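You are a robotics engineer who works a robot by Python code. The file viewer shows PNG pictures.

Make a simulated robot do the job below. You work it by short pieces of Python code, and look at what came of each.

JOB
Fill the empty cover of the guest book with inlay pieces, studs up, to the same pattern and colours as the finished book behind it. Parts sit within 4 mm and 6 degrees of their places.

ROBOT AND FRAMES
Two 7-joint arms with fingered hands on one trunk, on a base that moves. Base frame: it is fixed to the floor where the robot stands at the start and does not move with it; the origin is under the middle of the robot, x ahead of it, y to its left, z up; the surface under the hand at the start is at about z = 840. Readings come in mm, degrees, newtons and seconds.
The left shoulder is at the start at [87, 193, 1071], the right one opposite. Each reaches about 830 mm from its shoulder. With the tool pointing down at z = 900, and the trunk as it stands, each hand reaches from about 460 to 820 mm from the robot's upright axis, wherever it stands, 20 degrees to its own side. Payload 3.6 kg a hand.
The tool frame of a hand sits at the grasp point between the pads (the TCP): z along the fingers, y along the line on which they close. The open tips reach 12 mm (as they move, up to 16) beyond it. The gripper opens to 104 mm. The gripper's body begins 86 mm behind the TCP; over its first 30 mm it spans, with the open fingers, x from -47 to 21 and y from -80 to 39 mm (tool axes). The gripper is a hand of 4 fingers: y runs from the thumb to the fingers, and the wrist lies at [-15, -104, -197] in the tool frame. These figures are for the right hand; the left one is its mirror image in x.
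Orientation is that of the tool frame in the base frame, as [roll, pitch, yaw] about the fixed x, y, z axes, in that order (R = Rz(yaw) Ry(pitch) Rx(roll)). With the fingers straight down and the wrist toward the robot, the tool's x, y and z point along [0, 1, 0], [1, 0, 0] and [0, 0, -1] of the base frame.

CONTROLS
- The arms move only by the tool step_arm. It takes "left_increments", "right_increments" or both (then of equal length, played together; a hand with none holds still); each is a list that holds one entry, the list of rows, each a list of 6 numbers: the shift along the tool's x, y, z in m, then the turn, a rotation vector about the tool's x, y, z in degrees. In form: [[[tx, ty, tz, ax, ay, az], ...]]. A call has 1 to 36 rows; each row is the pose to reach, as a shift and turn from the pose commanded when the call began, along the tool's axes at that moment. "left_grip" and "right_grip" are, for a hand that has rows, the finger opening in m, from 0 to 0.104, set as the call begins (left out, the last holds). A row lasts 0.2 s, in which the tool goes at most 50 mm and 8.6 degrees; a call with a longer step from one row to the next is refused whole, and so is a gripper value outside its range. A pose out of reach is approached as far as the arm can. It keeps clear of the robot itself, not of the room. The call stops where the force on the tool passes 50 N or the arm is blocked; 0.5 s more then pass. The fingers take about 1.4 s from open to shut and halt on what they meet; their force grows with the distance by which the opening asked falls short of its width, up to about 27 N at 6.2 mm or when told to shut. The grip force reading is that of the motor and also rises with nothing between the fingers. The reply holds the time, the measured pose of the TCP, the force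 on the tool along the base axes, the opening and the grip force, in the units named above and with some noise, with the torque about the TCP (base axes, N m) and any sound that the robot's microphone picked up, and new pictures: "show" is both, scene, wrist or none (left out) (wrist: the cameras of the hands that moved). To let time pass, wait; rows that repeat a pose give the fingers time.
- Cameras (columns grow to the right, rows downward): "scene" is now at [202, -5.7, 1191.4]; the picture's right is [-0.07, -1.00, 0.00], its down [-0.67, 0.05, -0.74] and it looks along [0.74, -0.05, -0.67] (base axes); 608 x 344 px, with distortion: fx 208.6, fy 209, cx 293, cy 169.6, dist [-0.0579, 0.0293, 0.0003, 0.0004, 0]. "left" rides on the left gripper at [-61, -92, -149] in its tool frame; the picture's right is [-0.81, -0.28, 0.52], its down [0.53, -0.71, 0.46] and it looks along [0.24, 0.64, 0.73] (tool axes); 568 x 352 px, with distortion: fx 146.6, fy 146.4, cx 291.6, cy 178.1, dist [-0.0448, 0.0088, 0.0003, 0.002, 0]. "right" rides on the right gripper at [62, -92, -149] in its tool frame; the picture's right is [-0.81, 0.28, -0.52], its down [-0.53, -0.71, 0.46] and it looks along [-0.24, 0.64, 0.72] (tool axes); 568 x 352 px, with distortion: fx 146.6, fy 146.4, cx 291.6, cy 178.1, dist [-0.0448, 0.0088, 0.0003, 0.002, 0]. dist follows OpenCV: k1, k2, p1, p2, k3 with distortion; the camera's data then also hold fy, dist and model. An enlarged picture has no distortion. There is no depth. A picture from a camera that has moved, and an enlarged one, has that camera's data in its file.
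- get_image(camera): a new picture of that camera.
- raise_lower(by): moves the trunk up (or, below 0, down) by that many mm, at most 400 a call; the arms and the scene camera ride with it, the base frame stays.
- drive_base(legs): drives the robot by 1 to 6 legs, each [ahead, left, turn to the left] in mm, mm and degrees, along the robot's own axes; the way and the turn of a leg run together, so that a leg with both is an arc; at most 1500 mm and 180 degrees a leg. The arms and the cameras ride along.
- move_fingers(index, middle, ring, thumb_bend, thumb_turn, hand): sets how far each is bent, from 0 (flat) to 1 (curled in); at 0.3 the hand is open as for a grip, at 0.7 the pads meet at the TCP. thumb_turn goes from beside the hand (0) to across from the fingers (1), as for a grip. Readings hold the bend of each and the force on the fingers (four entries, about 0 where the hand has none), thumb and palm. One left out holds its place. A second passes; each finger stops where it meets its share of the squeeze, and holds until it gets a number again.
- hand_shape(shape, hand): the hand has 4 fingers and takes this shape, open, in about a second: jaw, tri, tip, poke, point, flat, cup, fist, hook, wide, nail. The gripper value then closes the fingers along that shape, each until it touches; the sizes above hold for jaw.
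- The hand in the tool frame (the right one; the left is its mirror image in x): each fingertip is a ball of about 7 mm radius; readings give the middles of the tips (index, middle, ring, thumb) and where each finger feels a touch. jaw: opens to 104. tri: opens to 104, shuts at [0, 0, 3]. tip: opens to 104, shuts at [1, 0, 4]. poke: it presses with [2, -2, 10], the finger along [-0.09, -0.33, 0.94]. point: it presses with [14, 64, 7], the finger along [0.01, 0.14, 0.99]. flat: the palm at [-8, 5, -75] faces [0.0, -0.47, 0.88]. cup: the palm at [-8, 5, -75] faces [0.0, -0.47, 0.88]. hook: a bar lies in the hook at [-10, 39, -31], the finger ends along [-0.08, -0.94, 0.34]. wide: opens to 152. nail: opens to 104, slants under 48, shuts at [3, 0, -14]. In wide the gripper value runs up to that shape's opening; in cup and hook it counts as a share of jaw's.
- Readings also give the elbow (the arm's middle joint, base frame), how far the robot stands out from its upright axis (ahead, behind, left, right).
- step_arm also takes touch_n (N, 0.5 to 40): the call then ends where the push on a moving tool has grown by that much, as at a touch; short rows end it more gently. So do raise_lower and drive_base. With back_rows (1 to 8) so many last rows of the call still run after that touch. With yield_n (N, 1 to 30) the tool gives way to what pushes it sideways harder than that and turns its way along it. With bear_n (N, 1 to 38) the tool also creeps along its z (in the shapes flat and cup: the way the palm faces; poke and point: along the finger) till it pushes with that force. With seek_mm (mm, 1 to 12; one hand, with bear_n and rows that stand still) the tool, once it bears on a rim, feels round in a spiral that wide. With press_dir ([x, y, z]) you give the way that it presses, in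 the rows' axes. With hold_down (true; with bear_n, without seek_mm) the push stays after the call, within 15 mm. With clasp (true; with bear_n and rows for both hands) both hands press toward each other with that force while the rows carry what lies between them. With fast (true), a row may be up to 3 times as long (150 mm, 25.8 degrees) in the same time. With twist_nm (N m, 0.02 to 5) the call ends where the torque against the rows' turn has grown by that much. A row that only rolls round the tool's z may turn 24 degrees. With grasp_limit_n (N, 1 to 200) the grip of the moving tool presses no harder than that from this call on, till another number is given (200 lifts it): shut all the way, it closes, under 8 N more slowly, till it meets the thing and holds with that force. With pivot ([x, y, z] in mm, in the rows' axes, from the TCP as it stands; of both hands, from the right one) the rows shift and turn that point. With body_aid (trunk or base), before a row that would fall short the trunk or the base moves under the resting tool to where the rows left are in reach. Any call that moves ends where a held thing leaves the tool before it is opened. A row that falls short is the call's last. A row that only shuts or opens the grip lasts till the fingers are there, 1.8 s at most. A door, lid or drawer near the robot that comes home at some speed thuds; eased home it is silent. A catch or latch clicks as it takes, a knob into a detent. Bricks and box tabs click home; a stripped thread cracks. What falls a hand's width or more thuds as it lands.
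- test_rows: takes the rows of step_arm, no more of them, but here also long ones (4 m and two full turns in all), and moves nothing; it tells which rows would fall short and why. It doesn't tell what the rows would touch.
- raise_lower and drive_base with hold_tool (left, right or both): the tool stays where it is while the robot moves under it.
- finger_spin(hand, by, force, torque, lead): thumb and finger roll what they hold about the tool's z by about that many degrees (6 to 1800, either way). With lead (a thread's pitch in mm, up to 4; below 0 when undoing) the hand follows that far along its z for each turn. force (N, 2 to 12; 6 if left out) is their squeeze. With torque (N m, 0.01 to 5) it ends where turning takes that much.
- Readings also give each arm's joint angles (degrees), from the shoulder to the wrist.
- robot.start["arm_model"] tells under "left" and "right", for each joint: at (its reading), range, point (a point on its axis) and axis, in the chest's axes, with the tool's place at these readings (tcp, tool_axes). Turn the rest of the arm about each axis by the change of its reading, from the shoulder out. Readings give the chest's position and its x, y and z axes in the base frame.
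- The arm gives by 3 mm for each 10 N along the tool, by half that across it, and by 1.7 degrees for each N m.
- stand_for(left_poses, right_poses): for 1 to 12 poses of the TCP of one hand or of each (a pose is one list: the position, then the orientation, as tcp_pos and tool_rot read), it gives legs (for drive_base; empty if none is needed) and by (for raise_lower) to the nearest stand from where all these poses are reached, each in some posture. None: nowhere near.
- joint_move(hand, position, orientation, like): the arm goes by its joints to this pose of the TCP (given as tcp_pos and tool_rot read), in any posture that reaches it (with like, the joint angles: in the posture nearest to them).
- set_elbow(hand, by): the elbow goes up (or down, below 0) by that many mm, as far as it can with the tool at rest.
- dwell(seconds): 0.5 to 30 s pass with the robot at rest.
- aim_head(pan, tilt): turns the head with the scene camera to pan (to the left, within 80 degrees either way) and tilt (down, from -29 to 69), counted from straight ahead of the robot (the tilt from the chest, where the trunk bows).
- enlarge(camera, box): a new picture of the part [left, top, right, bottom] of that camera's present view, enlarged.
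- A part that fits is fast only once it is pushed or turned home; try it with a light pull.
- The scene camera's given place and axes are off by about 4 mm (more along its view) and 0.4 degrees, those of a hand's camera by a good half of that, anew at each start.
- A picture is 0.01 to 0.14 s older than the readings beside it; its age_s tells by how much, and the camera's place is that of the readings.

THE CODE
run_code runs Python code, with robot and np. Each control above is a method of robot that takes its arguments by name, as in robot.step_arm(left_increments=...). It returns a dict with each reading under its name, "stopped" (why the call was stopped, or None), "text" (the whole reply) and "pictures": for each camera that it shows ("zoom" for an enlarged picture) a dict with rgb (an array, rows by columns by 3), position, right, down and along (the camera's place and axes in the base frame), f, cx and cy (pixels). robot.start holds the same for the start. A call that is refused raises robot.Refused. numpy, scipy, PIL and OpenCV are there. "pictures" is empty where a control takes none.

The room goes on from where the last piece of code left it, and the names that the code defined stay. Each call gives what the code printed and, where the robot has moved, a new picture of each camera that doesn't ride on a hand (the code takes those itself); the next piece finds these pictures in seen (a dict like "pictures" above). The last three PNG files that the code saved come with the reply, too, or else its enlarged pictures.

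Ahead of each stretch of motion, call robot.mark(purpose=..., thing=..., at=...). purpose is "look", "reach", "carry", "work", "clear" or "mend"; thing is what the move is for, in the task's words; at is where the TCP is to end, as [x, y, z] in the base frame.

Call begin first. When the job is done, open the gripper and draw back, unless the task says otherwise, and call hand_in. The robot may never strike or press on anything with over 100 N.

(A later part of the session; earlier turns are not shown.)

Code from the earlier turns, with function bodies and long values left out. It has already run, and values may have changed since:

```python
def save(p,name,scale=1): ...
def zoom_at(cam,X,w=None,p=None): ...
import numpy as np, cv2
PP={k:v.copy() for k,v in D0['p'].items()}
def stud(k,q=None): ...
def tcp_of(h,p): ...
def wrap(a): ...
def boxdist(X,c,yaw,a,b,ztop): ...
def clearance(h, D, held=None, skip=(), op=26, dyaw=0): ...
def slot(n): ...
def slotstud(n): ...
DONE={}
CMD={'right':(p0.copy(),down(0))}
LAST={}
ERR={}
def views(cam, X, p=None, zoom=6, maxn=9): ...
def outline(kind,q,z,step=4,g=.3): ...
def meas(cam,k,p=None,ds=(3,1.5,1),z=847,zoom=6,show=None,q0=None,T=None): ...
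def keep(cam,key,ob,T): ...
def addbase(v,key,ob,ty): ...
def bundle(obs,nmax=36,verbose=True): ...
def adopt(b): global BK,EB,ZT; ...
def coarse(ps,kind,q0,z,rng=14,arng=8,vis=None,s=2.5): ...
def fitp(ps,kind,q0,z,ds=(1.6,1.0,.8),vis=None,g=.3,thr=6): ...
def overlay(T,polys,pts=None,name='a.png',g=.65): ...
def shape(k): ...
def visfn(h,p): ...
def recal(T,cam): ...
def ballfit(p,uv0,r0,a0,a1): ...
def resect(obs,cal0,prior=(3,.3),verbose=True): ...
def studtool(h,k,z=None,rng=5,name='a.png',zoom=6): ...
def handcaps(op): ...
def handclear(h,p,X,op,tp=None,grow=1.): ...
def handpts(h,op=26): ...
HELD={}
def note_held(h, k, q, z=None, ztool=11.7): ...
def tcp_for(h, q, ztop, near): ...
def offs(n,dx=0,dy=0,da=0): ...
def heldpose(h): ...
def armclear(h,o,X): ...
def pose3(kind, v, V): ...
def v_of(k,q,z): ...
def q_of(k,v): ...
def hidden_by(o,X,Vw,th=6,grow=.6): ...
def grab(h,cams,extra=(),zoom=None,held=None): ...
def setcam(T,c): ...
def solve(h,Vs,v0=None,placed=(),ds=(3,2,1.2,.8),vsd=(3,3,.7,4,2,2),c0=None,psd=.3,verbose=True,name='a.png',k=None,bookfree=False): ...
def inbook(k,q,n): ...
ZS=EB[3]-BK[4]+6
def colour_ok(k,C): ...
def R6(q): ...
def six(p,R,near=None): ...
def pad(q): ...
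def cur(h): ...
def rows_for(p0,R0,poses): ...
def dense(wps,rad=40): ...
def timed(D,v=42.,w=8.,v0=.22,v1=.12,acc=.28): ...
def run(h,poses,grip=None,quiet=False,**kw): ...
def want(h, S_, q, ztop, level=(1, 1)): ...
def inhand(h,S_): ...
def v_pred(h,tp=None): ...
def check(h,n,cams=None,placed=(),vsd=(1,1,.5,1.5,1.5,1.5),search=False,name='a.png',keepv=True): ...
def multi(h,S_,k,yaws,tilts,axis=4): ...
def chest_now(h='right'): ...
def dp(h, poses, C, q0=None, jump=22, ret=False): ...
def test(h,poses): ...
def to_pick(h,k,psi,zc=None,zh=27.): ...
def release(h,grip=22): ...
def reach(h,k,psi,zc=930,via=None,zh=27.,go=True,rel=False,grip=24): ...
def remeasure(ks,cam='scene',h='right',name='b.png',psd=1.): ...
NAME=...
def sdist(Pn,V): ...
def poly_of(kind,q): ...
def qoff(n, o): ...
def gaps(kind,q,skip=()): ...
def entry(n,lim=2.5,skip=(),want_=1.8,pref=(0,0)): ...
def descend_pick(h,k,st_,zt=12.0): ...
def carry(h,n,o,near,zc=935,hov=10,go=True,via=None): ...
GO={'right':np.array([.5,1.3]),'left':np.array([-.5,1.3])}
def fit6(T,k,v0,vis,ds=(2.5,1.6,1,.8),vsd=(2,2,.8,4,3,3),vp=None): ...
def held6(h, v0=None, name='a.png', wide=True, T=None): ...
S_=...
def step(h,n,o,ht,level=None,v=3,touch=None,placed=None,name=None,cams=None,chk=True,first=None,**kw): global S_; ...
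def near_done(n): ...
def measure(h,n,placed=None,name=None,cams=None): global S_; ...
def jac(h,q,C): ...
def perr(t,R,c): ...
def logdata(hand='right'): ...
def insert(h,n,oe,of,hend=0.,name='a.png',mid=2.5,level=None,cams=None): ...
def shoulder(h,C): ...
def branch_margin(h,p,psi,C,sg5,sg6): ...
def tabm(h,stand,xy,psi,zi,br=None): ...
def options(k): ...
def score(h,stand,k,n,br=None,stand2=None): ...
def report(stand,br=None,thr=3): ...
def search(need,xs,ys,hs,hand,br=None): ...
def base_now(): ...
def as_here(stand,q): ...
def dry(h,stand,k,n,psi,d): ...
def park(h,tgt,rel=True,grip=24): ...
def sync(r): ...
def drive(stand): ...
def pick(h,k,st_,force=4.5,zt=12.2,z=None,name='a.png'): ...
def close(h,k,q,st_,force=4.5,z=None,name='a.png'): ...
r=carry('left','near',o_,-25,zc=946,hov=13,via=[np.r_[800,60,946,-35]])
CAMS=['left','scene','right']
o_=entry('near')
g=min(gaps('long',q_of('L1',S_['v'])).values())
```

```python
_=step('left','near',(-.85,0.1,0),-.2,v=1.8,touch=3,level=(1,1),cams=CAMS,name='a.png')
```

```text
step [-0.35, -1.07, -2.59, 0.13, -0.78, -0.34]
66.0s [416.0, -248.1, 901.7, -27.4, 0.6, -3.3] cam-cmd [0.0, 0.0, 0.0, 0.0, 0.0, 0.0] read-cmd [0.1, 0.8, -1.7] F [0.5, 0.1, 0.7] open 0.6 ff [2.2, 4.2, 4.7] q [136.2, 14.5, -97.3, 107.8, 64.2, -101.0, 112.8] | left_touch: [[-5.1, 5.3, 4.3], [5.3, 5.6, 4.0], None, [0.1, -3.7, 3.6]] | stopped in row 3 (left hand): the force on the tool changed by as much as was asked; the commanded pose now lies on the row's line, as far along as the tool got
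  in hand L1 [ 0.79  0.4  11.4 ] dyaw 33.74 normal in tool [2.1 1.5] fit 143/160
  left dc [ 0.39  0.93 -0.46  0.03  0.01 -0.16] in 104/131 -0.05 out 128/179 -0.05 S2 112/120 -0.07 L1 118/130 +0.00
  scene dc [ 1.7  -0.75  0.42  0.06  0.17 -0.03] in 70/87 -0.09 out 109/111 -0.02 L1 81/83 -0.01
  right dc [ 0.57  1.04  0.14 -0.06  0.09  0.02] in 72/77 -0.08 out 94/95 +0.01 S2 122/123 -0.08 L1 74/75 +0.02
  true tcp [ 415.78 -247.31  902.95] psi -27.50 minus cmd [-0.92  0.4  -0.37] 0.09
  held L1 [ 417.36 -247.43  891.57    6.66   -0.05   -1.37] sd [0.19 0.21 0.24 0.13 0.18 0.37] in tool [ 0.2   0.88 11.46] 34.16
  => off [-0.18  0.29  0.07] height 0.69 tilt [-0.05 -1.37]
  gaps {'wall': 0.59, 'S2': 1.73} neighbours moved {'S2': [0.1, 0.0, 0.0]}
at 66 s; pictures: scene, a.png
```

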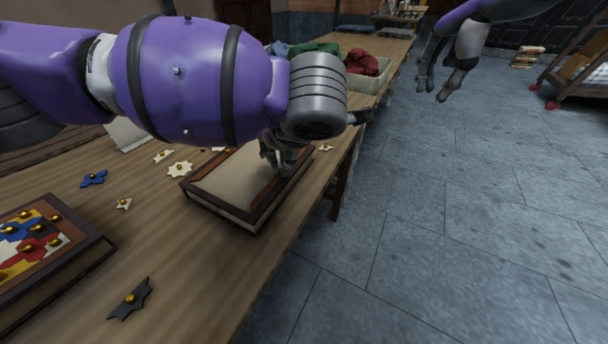

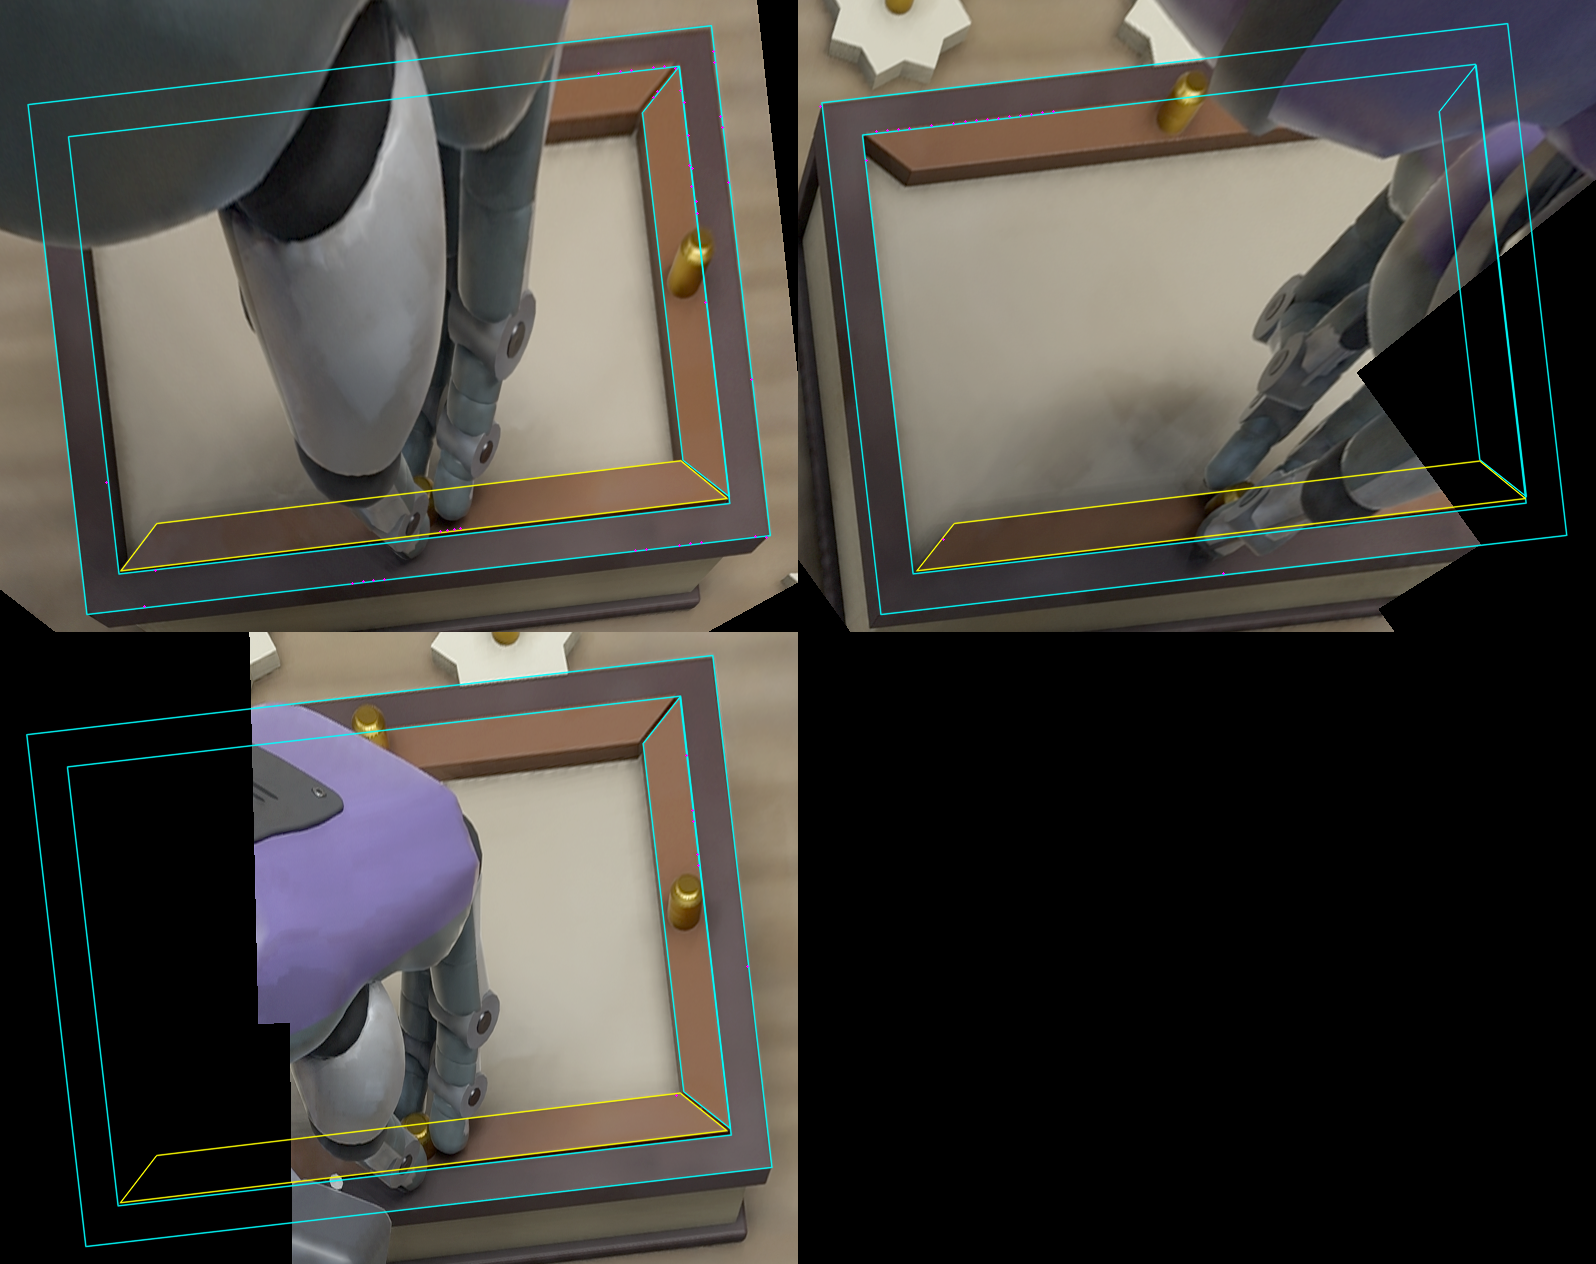

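```python
def done(h,n):
    k=HELD[h]['k'];PP[k]=q_of(k,S_['v']);DONE[k]=n
done('left','near')
print(score('left',base_now(),'Yq1','qFR'))
r=reach('left','Yq1',-5,zc=940,rel=True)
if r:
    q,ob,T,st_=studtool('left','Yq1',rng=8);PP['Yq1']=q
    _=remeasure(['L2','S2','L1'],cam=['scene','right'],h='left');o_=entry('qFR')
```

```text
(np.float64(41.19824289209402), np.float64(0.0), np.float64(-82.87714724946238))
reach Yq1 25 rows [('L1', 11.1, np.float64(0.0)), ('book', 14.5, np.float64(0.0)), ('sample', 23.6, np.float64(0.57))] every row is in reach
72.2s [900.5, 245.9, 874.0, -5.0, 0.0, 0.0] cam-cmd [-3.15, 1.7, -3.97, 0.13, 0.13, 0.32] read-cmd [-2.7, 1.0, -2.6] F [-0.3, 0.6, -0.2] open 25.3 ff [0.0, 0.0, 0.0] q [129.0, 94.0, -93.7, 77.5, 69.9, -59.2, 34.1]
Yq1 [910.78 257.03 224.44] d [-1.58 -0.52 -0.02] stud in tool [-2.12  1.87 23.02] frac 1.00 n 50 mean 0.00
   L2 far off [0.96 0.61 0.04] moved [0.29 0.35 0.04] sd [0.09 0.24 0.06] n 340
   S2 right off [ 0.77 -0.64 -0.01] moved [ 0.27  0.08 -0.05] sd [0.22 0.09 0.1 ] n 246
   L1 near off [0.01 0.35 0.06] moved [ 0.19  0.06 -0.02] sd [0.06 0.2  0.04] n 344
entry qFR [-0.22  0.56  0.  ] {'wall': 17.14, 'L2': 1.81, 'S2': 1.8}
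at 72 s; pictures: scene, a.png, b.png
```

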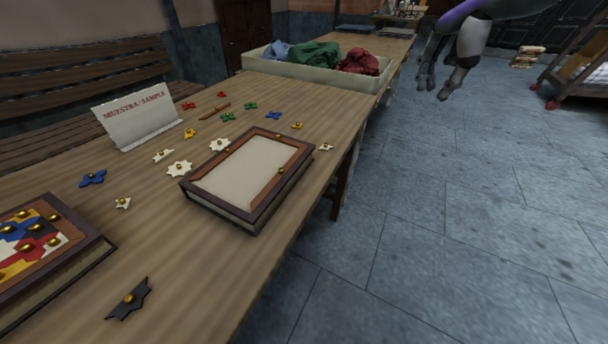

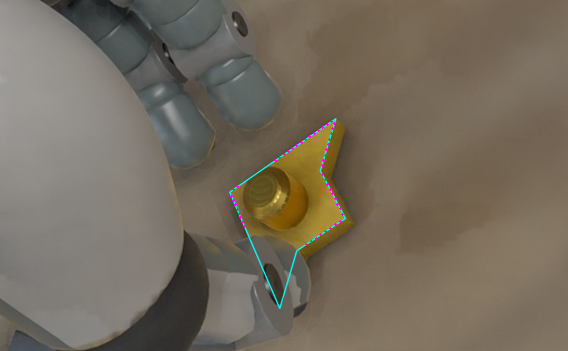

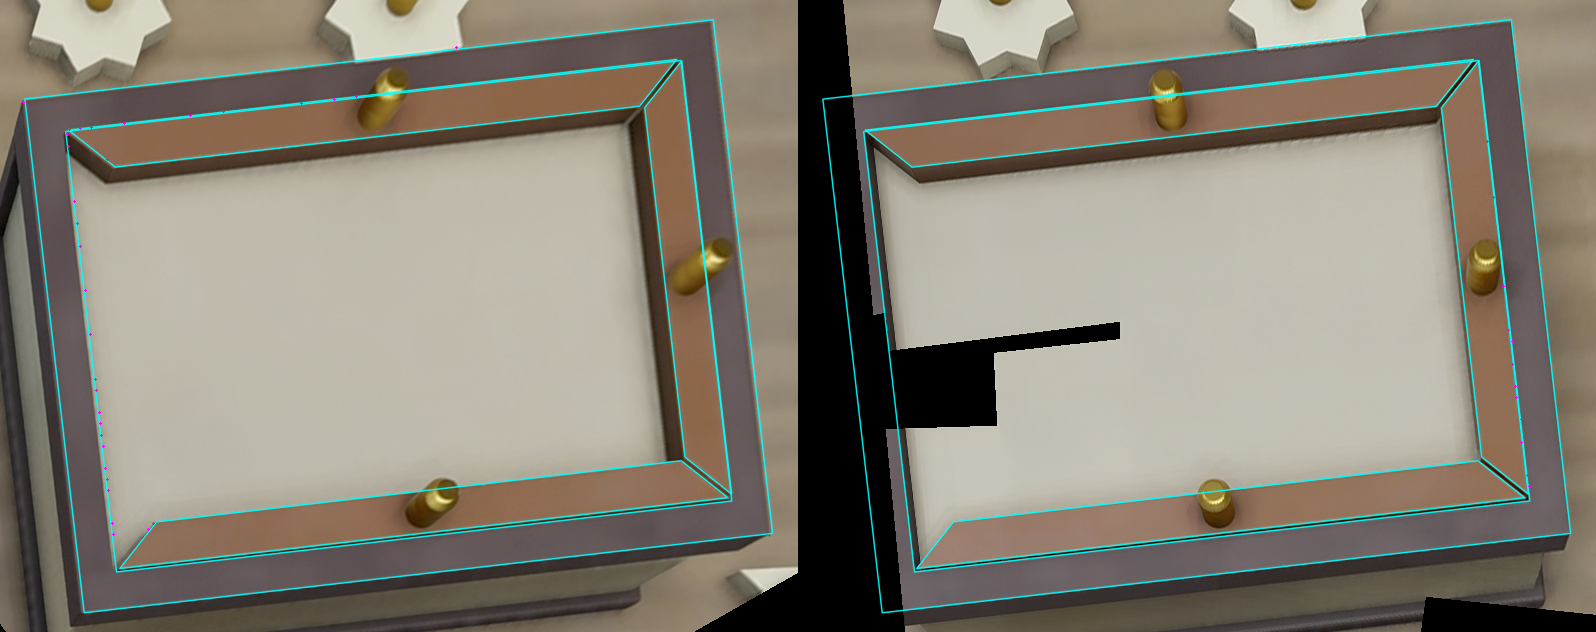

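```python
ZS+=.3
src=open('lib15.py').read()
old=src[src.index("    if r['stopped'] or any("):src.index("    LAST[h]=(r,p);LOG")]
new='''    meas_=(six(t,R,poses[-1][3])+six(np.array(r[h+'_tcp_pos']),R_of(r[h+'_tool_rot']),poses[-1][3]))/2
    if any(k in kw for k in('bear_n','yield_n')) or (r['stopped'] and "row's line" not in r['stopped']): CMD[h]=(meas_[:3],R6(meas_));ERR[h]=np.zeros(6);PSI_[h]=meas_[3]
    elif r['stopped']:
        import re
        i=int(re.search(r'row (\\d+)',r['stopped']).group(1));A=np.array([six(p0,R0,poses[0][3])]+poses);L=np.vstack([A[j]+(A[j+1]-A[j])*np.linspace(0,1,11)[:,None] for j in range(max(0,i-3),i)])
        c=L[np.linalg.norm(L[:,:3]+ERR[h][:3]*.5-meas_[:3],axis=1).argmin()];CMD[h]=(c[:3].copy(),R6(c));PSI_[h]=c[3];ERR[h]=six(t,R,c[3])-c
    else:
        c=poses[-1].copy();ERR[h]=six(t,R,c[3])-c;far=np.linalg.norm(c[:3]-p0)>60
        if far: c=c+(meas_-c)*[.35,.35,.35,.3,.3,.3]
        CMD[h]=(c[:3].copy(),R6(c))
'''
src=src.replace(old,new).replace("PSI_={'right':0.,'left':0.}\n","").replace("TRUE=[]\n","");open('lib15.py','w').write(src);exec(src)
c=cur('left')+np.array([-2.7,1.2,-3.2,.1,.1,.28]);CMD['left']=(c[:3],R6(c));ERR['left']=np.zeros(6)
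def descend_pick(h,k,st_,zt=12.0):
    tp,Rt=tcp_of(h,LAST[h][1]);c=cur(h);dv=Rt@(st_-np.r_[GO[h],zt]);tgt=c+np.r_[dv,0,0,0];dz=min(5,max(1,st_[2]-23))
    D=dense([c,np.r_[tgt[:2],c[2]-dz,c[3:]],tgt],[(4,4)]);rows=timed(D,v=5,v0=.8,v1=.3,acc=.5)
    return run(h,rows,touch_n=3)
o_=np.array([-1.3,1.3,0])
r=pick('left','Yq1',st_,zt=12.5,name='b.png')
if r:
    r=carry('left','qFR',o_,-88,zc=940,hov=9.5,via=[np.r_[760,60,940,-35]])
    if r: _=measure('left','qFR',name='a.png',cams=CAMS)
```

```text
73.3s [898.2, 245.0, 860.2, -4.9, 0.1, 0.3] cam-cmd [-0.91, -0.65, -0.06, -0.06, 0.13, -0.07] read-cmd [0.1, -0.5, -0.3] F [0.0, 0.0, 0.7] open 25.3 ff [0.0, 0.0, 0.0] q [127.9, 93.9, -94.6, 77.6, 69.8, -57.5, 35.1]
Yq1 [910.92 255.74 224.35] d [ 0.14 -1.29 -0.1 ] stud in tool [-0.09  1.77 13.21] frac 0.96 n 46 mean 0.02
75.2s [898.2, 245.0, 860.2, -4.9, 0.1, 0.3] cam-cmd [-0.06, -0.02, 1.48, -0.07, -0.01, 0.06] read-cmd [0.1, -1.1, 0.5] F [-0.3, -0.6, 2.4] open 2.2 ff [2.2, 2.3, 4.0] q [128.0, 93.8, -94.5, 77.4, 69.9, -57.6, 35.0] | left_mean force: [0.19, -0.14, 0.65] | left_touch: [[-4.2, 3.0, 5.2], [5.9, 3.3, 7.1], None, [-0.4, -7.2, 6.6]]
[[-8.6, 5.1, 4.2], [8.7, 5.4, 3.3], [25.8, -6.1, -62.7], [1.1, -11.6, 3.7]] 4.1
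held Yq1 [-1.5  -0.14 12.7 ] -130.69
  in hand Yq1 [-1.02 -4.92 12.79] dyaw -134.77 normal in tool [-0.4  0.7] fit 19/29
carry Yq1 qFR [ 551.  -320.8  913.5  -83.6    0.     0. ] 23 rows {'hand': [('book', 11.6, np.float64(1.0)), ('sample', 24.0, np.float64(0.39)), ('S2', 31.6, np.float64(1.0))], 'piece': [('book', 5.0, np.float64(1.0)), ('sample', 17.0, np.float64(0.37)), ('L2', 24.1, np.float64(0.86))]} every row is in reach
76.2s [551.0, -320.8, 913.5, -83.6, 0.0, 0.0] cam-cmd [0.0, 0.0, 0.0, 0.0, 0.0, 0.0] read-cmd [0.2, 1.2, 0.8] F [-0.2, 0.8, 0.7] open 2.1 ff [0.0, 0.0, 0.0] q [127.9, 94.1, -89.5, 77.8, 69.7, -62.0, 33.3] | stopped in row 3 (left hand): the held thing left the tool; the commanded pose is now the measured one
  in hand Yq1 [ 0.19 -4.01 12.44] dyaw -141.00 normal in tool [0.4 1.2] fit 9/28
  left dc [ 0.73  0.39 -0.17 -0.02  0.04 -0.01] Yq1 7/21 -0.01
  scene dc [ 2.49 -0.91  1.61  0.01 -0.    0.  ] in 141/182 -0.13 out 213/216 -0.07 L2 172/173 +0.01 S2 122/123 -0.03
  right dc [0.12 1.5  0.52 0.   0.09 0.08] in 150/184 -0.07 out 166/218 -0.06 L2 174/174 -0.01 S2 123/123 -0.11
  true tcp [896.5  244.2  885.45] psi -4.88 minus cmd [-0.92 -1.62 -1.29] 0.01
  held Yq1 [ 893.46  245.35  873.59 -145.87   -0.23    1.63] sd [0.88 0.87 0.5  1.46 1.5  1.49] in tool [ 0.89 -3.05 11.88] -140.99
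  => off [404.83 519.47  72.55] height -17.59 tilt [-0.23  1.63]
  gaps {'wall': -390.82} neighbours moved {'L2': [-0.3, 0.0, -0.0], 'S2': [-0.1, -0.0, -0.0]}
at 76 s; pictures: scene, b.png, a.png
```

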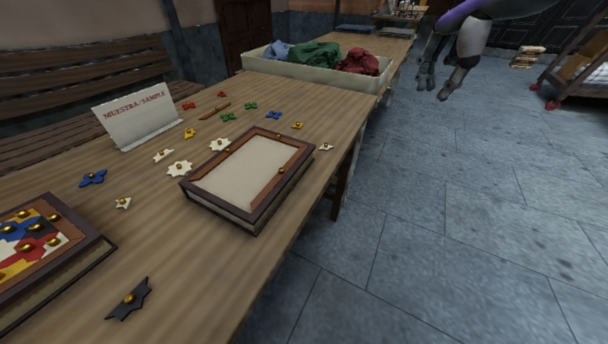

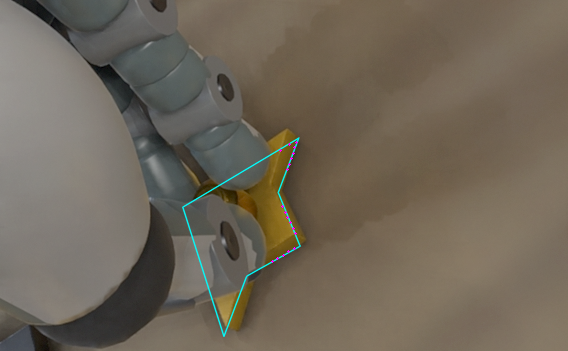

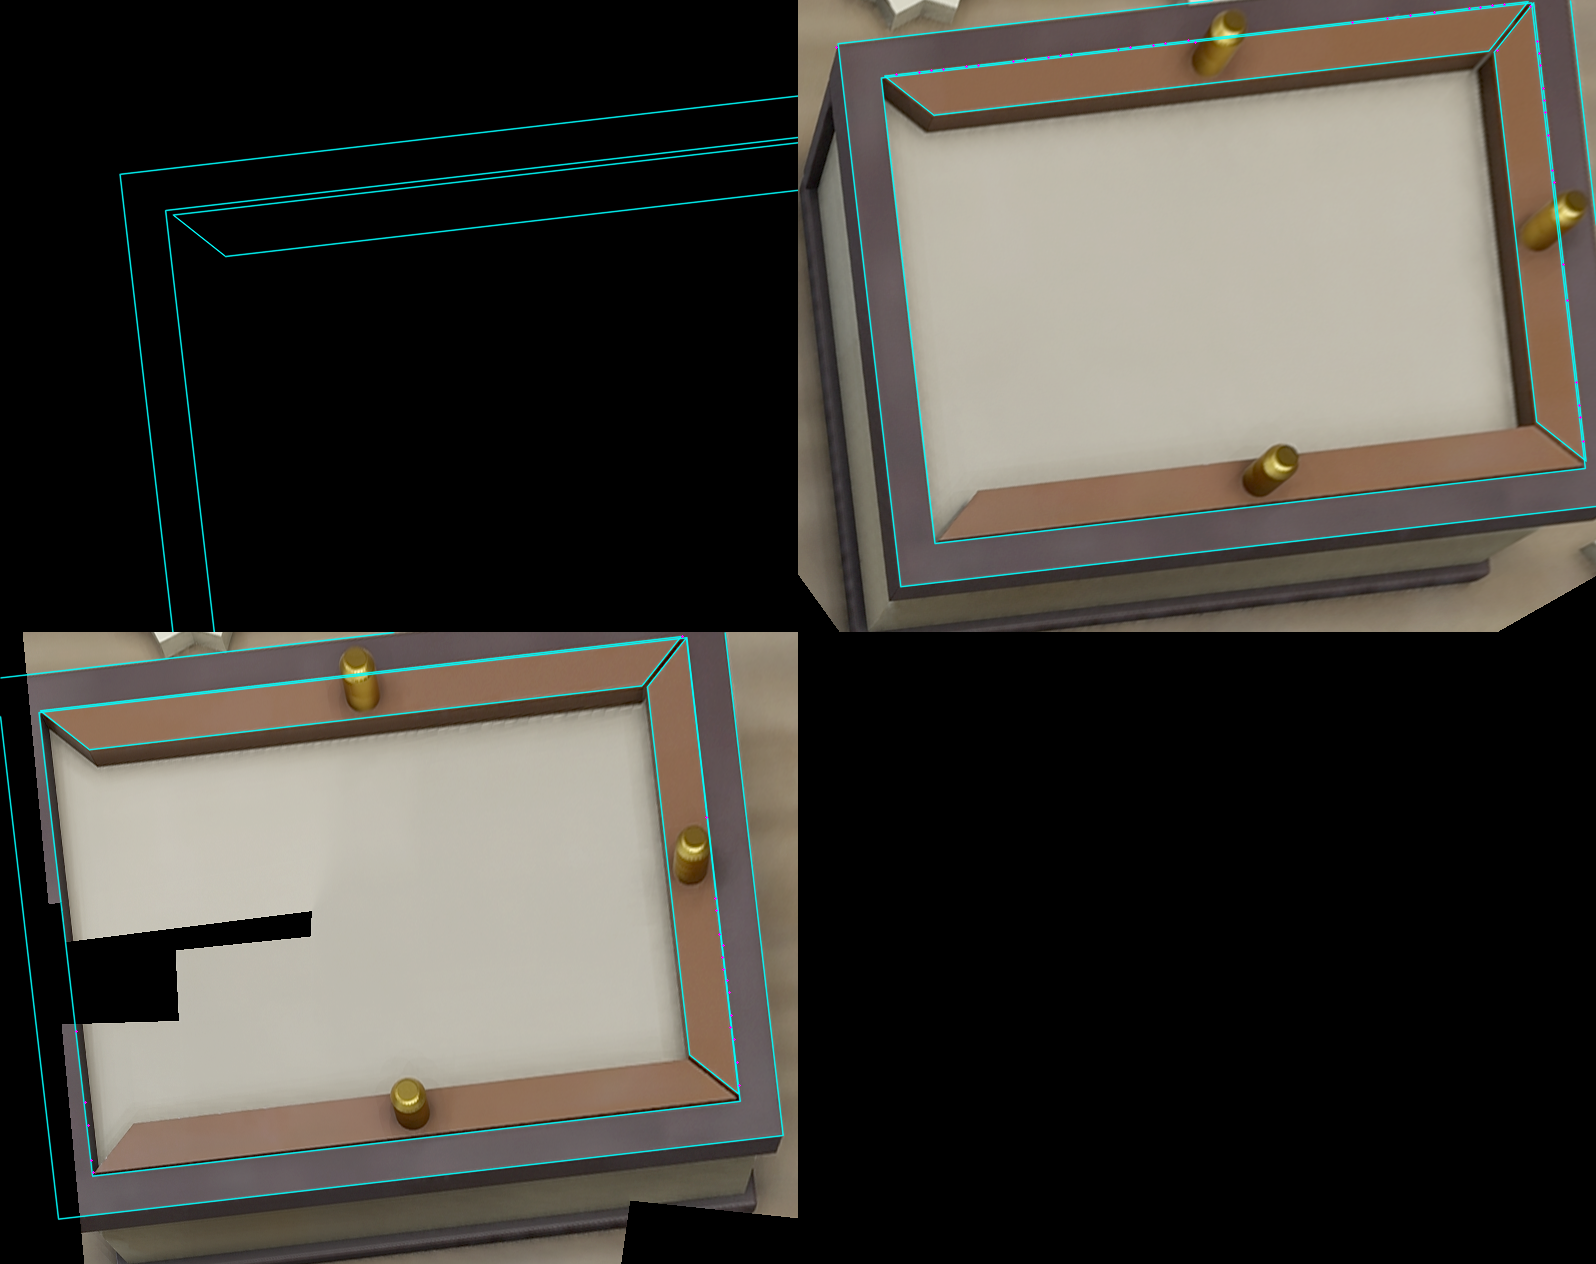

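```python
HELD.pop('left',None);print(cur('left').round(1))
save(zoom_at('left',[899,245,850],95,LAST['left'][1]),'b.png',1.5)
q,ob,T,st_=studtool('left','Yq1',rng=10)
```

```text
[897.4 245.8 886.7  -4.9   0.    0.3]
Yq1 [907.29 254.78 224.77] d [-3.63 -0.96  0.42] stud in tool [-1.72 -1.38 39.02] frac 1.00 n 62 mean -0.04
at 76 s; pictures: b.png, a.png
```

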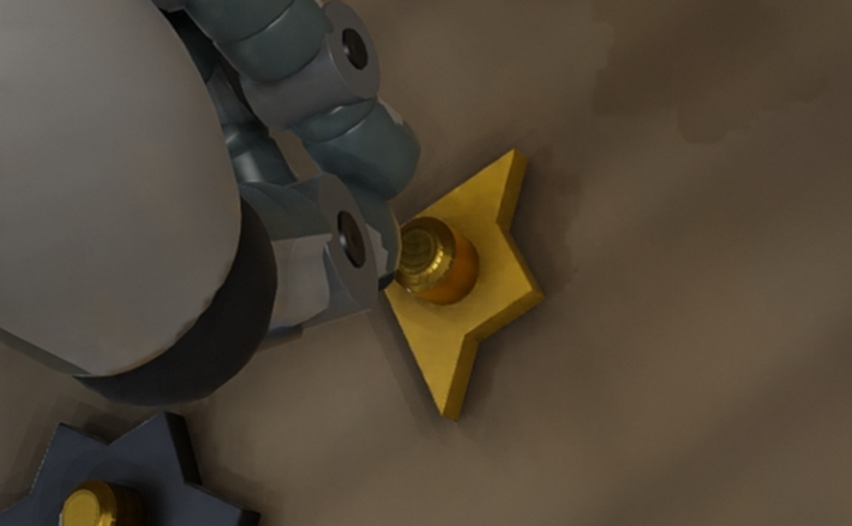

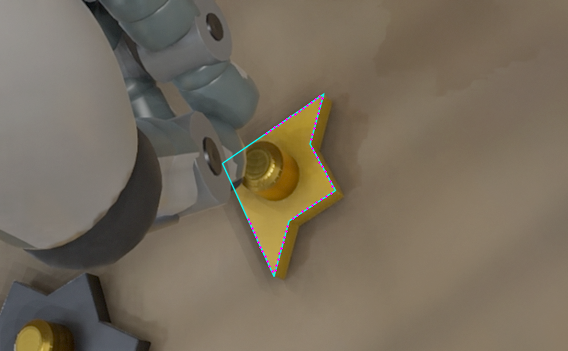

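```python
def descend_pick(h,k,st_,zt=11.0,grip=18):
    tp,Rt=tcp_of(h,LAST[h][1]);r=LAST[h][0];c=cur(h);dv=Rt@(st_-np.r_[GO[h],zt]);dv[2]-=.35*(r[h+'_tcp_pos'][2]-tp[2]+.3);tgt=c+np.r_[dv,0,0,0];dz=max(1,st_[2]-24)
    D=dense([c,np.r_[tgt[:2],c[2]-dz,c[3:]],tgt],[(4,4)]);rows=timed(D,v=5,v0=.8,v1=.2,acc=.3)
    return run(h,rows,grip=grip,touch_n=3)
def pick(h,k,st_,force=4.5,zt=11.0,z=None,name='b.png'):
    r=descend_pick(h,k,st_,zt)
    q,ob,T,st_=studtool(h,k,z=z,rng=2,name=None);PP[k]=q;ff=max(r[h+'_finger forces'][i] for i in(0,1,4))
    if ff<.25 and st_[2]>11.4:
        c=cur(h);r=run(h,[c-[0,0,min(2.5,st_[2]-10.8),0,0,0]],touch_n=2.5);q,ob,T,st_=studtool(h,k,z=z,rng=2,name=None);PP[k]=q
    if abs(st_[0]-GO[h][0])>2.6 or ob['frac']<.5 or st_[2]>13.3: print('NOT CLOSED');return None
    return close(h,k,q,st_,force,z,name)
def close(h,k,q,st_,force=4.5,z=None,name='b.png'):
    r=run(h,[cur(h)],grip=0,grasp_limit_n=force);print(r[h+'_fingertips'],r[h+'_gripper_force'])
    note_held(h,k,q,z=z,ztool=11.4);v,fr=held6(h,name=name);tz=[t[2] for t in r.get(h+'_touch',[]) if t]
    ok=not r['stopped'] and r[h+'_finger forces'][4]>1.5 and r[h+'_finger forces'][0]+r[h+'_finger forces'][1]>1.5
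    if not ok: print('WEAK GRIP')
    return r if ok else None
PP['Yq1']=q;s=stud('Yq1');robot.mark(purpose='mend',thing=NAME['Yq1'],at=[float(s[0]),float(s[1]),858.])
r=pick('left','Yq1',st_)
```

```text
78.2s [894.6, 244.4, 858.1, -4.9, 0.0, 0.3] cam-cmd [-1.27, -0.38, 1.82, -0.04, -0.05, -0.0] read-cmd [-0.7, 0.7, 0.8] F [0.1, 0.2, -0.1] open 20.0 ff [0.0, 0.0, 0.1] q [124.7, 94.6, -92.0, 78.9, 69.7, -57.1, 36.1]
Yq1 [905.92 253.92 222.09] d [-1.37 -0.86 -2.67] stud in tool [-1.16  0.49 12.95] frac 0.72 n 31 mean -0.03
78.7s [894.6, 244.4, 855.9, -4.9, 0.0, 0.3] cam-cmd [-0.5, 1.19, 1.2, -0.02, -0.08, -0.04] read-cmd [0.0, 1.8, 0.3] F [0.2, 0.4, 1.8] open 20.1 ff [0.0, 1.6, 0.0] q [124.5, 94.6, -92.1, 78.9, 69.6, -56.8, 36.3] | left_touch: [None, [9.6, 14.4, 11.4], None, None]
Yq1 [905.54 254.85 223.21] d [-0.38  0.93  1.12] stud in tool [-2.1  -0.39 10.19] frac 0.68 n 25 mean -0.00
79.8s [894.6, 244.4, 855.9, -4.9, 0.0, 0.3] cam-cmd [-0.82, 1.28, 1.46, -0.03, 0.01, -0.03] read-cmd [-0.3, 1.9, 0.5] F [0.2, 0.7, 2.2] open 6.9 ff [1.4, 2.5, 4.1] q [124.5, 94.6, -92.1, 79.0, 69.6, -56.9, 36.3] | left_mean force: [0.4, 0.05, 1.63] | left_touch: [[-12.8, 11.4, 11.5], [7.6, 6.2, 8.2], None, [0.8, -6.8, 4.4]]
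[[-8.7, 10.8, 4.5], [9.1, 8.5, 4.0], [25.1, -7.3, -55.6], [0.2, -11.6, 2.5]] 4.2
held Yq1 [-1.83  0.5  11.4 ] -131.87
  in hand Yq1 [-0.35 -0.43 11.41] dyaw -131.74 normal in tool [ 0.1 -0.7] fit 21/24
at 80 s; pictures: scene, b.png
```

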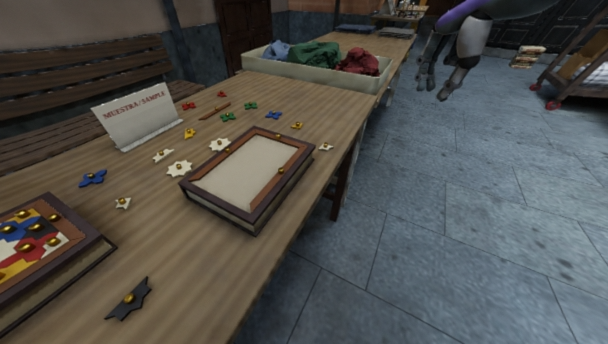

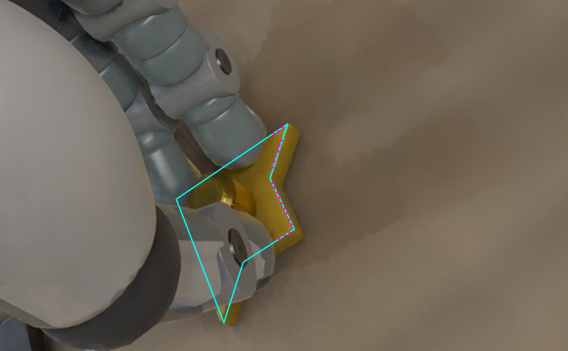

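```python
def carry(h,n,o,near,zc=935,hov=10,go=True,via=None):
    k=HELD[h]['k'];c=cur(h);tg=pad(tcp_for(h,qoff(n,o),ZS+hov,near));pre=[c+[0,0,dz,0,0,0] for dz in(.8,2,5)];c=pre[-1]
    W=[c,np.r_[c[:2],zc,c[3:]]];rad=[(min(30,zc-c[2]-12),35)]
    for v in via or []: W.append(v);rad.append((80,80))
    D=dense(W+[np.r_[tg[:2],zc,tg[3:]],tg],rad+[(30,8)]);rows=pre+list(timed(D,v=38,v0=.15));cl=clearance(h,D,held=k,op=4,dyaw=HELD[h]['dyaw'])
    parts=[rows] if len(rows)<=36 else [rows[:len(rows)//2],rows[len(rows)//2:]];tt=test(h,rows[::2] if len(rows)>36 else rows)
    print('carry',k,n,tg.round(1),len(rows),'rows',{a:[x[:2] for x in b] for a,b in cl.items()},tt)
    if go and tt.startswith('every') and cl['hand'][0][1]>1.5 and cl['piece'][0][1]>2:
        robot.mark(purpose='carry',thing=NAME[k],at=[float(v) for v in tg[:3]-[0,0,hov]])
        for p_ in parts:
            r=run(h,p_)
            if r['stopped']: return None
        return r
    print('NOT MOVED')
r=carry('left','qFR',o_,-88,zc=940,hov=10,via=[np.r_[760,60,940,-35]])
if r: print(r['left_fingertips']);_=measure('left','qFR',name='a.png',cams=CAMS)
```

```text
carry Yq1 qFR [ 549.8 -316.4  912.6  -86.7    0.     0. ] 26 rows {'hand': [('book', 10.7), ('sample', 24.0), ('S2', 31.5)], 'piece': [('book', 4.1), ('sample', 17.0), ('L2', 22.9)]} every row is in reach
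85.5s [549.8, -316.4, 912.6, -86.7, 0.0, 0.0] cam-cmd [1.07, -0.14, 1.71, 0.15, 0.06, -0.25] read-cmd [-0.3, 0.5, 0.2] F [0.1, 0.1, -0.5] open 7.0 ff [1.9, 2.4, 3.1] q [127.1, 30.0, -85.4, 79.6, 81.7, -60.3, 15.4] | left_touch: [[-5.9, 8.5, 3.8], [5.5, 5.1, 2.7], None, [1.1, -4.2, 3.5]]
[[-8.6, 10.4, 3.4], [8.9, 8.0, 2.4], [25.3, -6.4, -63.1], [-0.9, -8.6, 3.3]]
  in hand Yq1 [-2.3  -0.76 11.38] dyaw -141.75 normal in tool [-0.4  0.3] fit 21/28
  left dc [ 3.04 -0.96 -0.24 -0.   -0.09 -0.07] in 56/156 +0.06 out 93/189 +0.03 L2 73/131 -0.04 S2 68/86 -0.08 Yq1 18/25 +0.02
  scene dc [ 2.73 -0.85  1.49  0.02 -0.01  0.03] in 131/167 -0.13 out 195/197 -0.07 L2 146/146 +0.03 S2 89/90 -0.03 Yq1 20/33 -0.11
  right dc [ 0.83  0.97 -0.29 -0.07  0.09  0.  ] in 123/166 -0.06 out 143/197 -0.05 L2 131/134 +0.01 S2 97/102 -0.11 Yq1 16/27 -0.02
  true tcp [ 548.05 -316.47  913.44] psi -86.43 minus cmd [-1.94 -0.15  0.45] 0.2
  held Yq1 [ 545.62 -315.66  902.51  131.45    0.76   -0.46] sd [0.22 0.31 0.3  0.97 1.07 1.09] in tool [-2.42 -0.96 10.92] -142.12
  => off [ -5.05   2.06 -10.14] height 11.33 tilt [ 0.76 -0.46]
  gaps {'wall': 17.15, 'L2': 3.39, 'S2': 1.48} neighbours moved {'L2': [-0.3, 0.1, -0.1], 'S2': [-0.1, 0.1, -0.0]}
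at 85 s; pictures: scene, a.png
```

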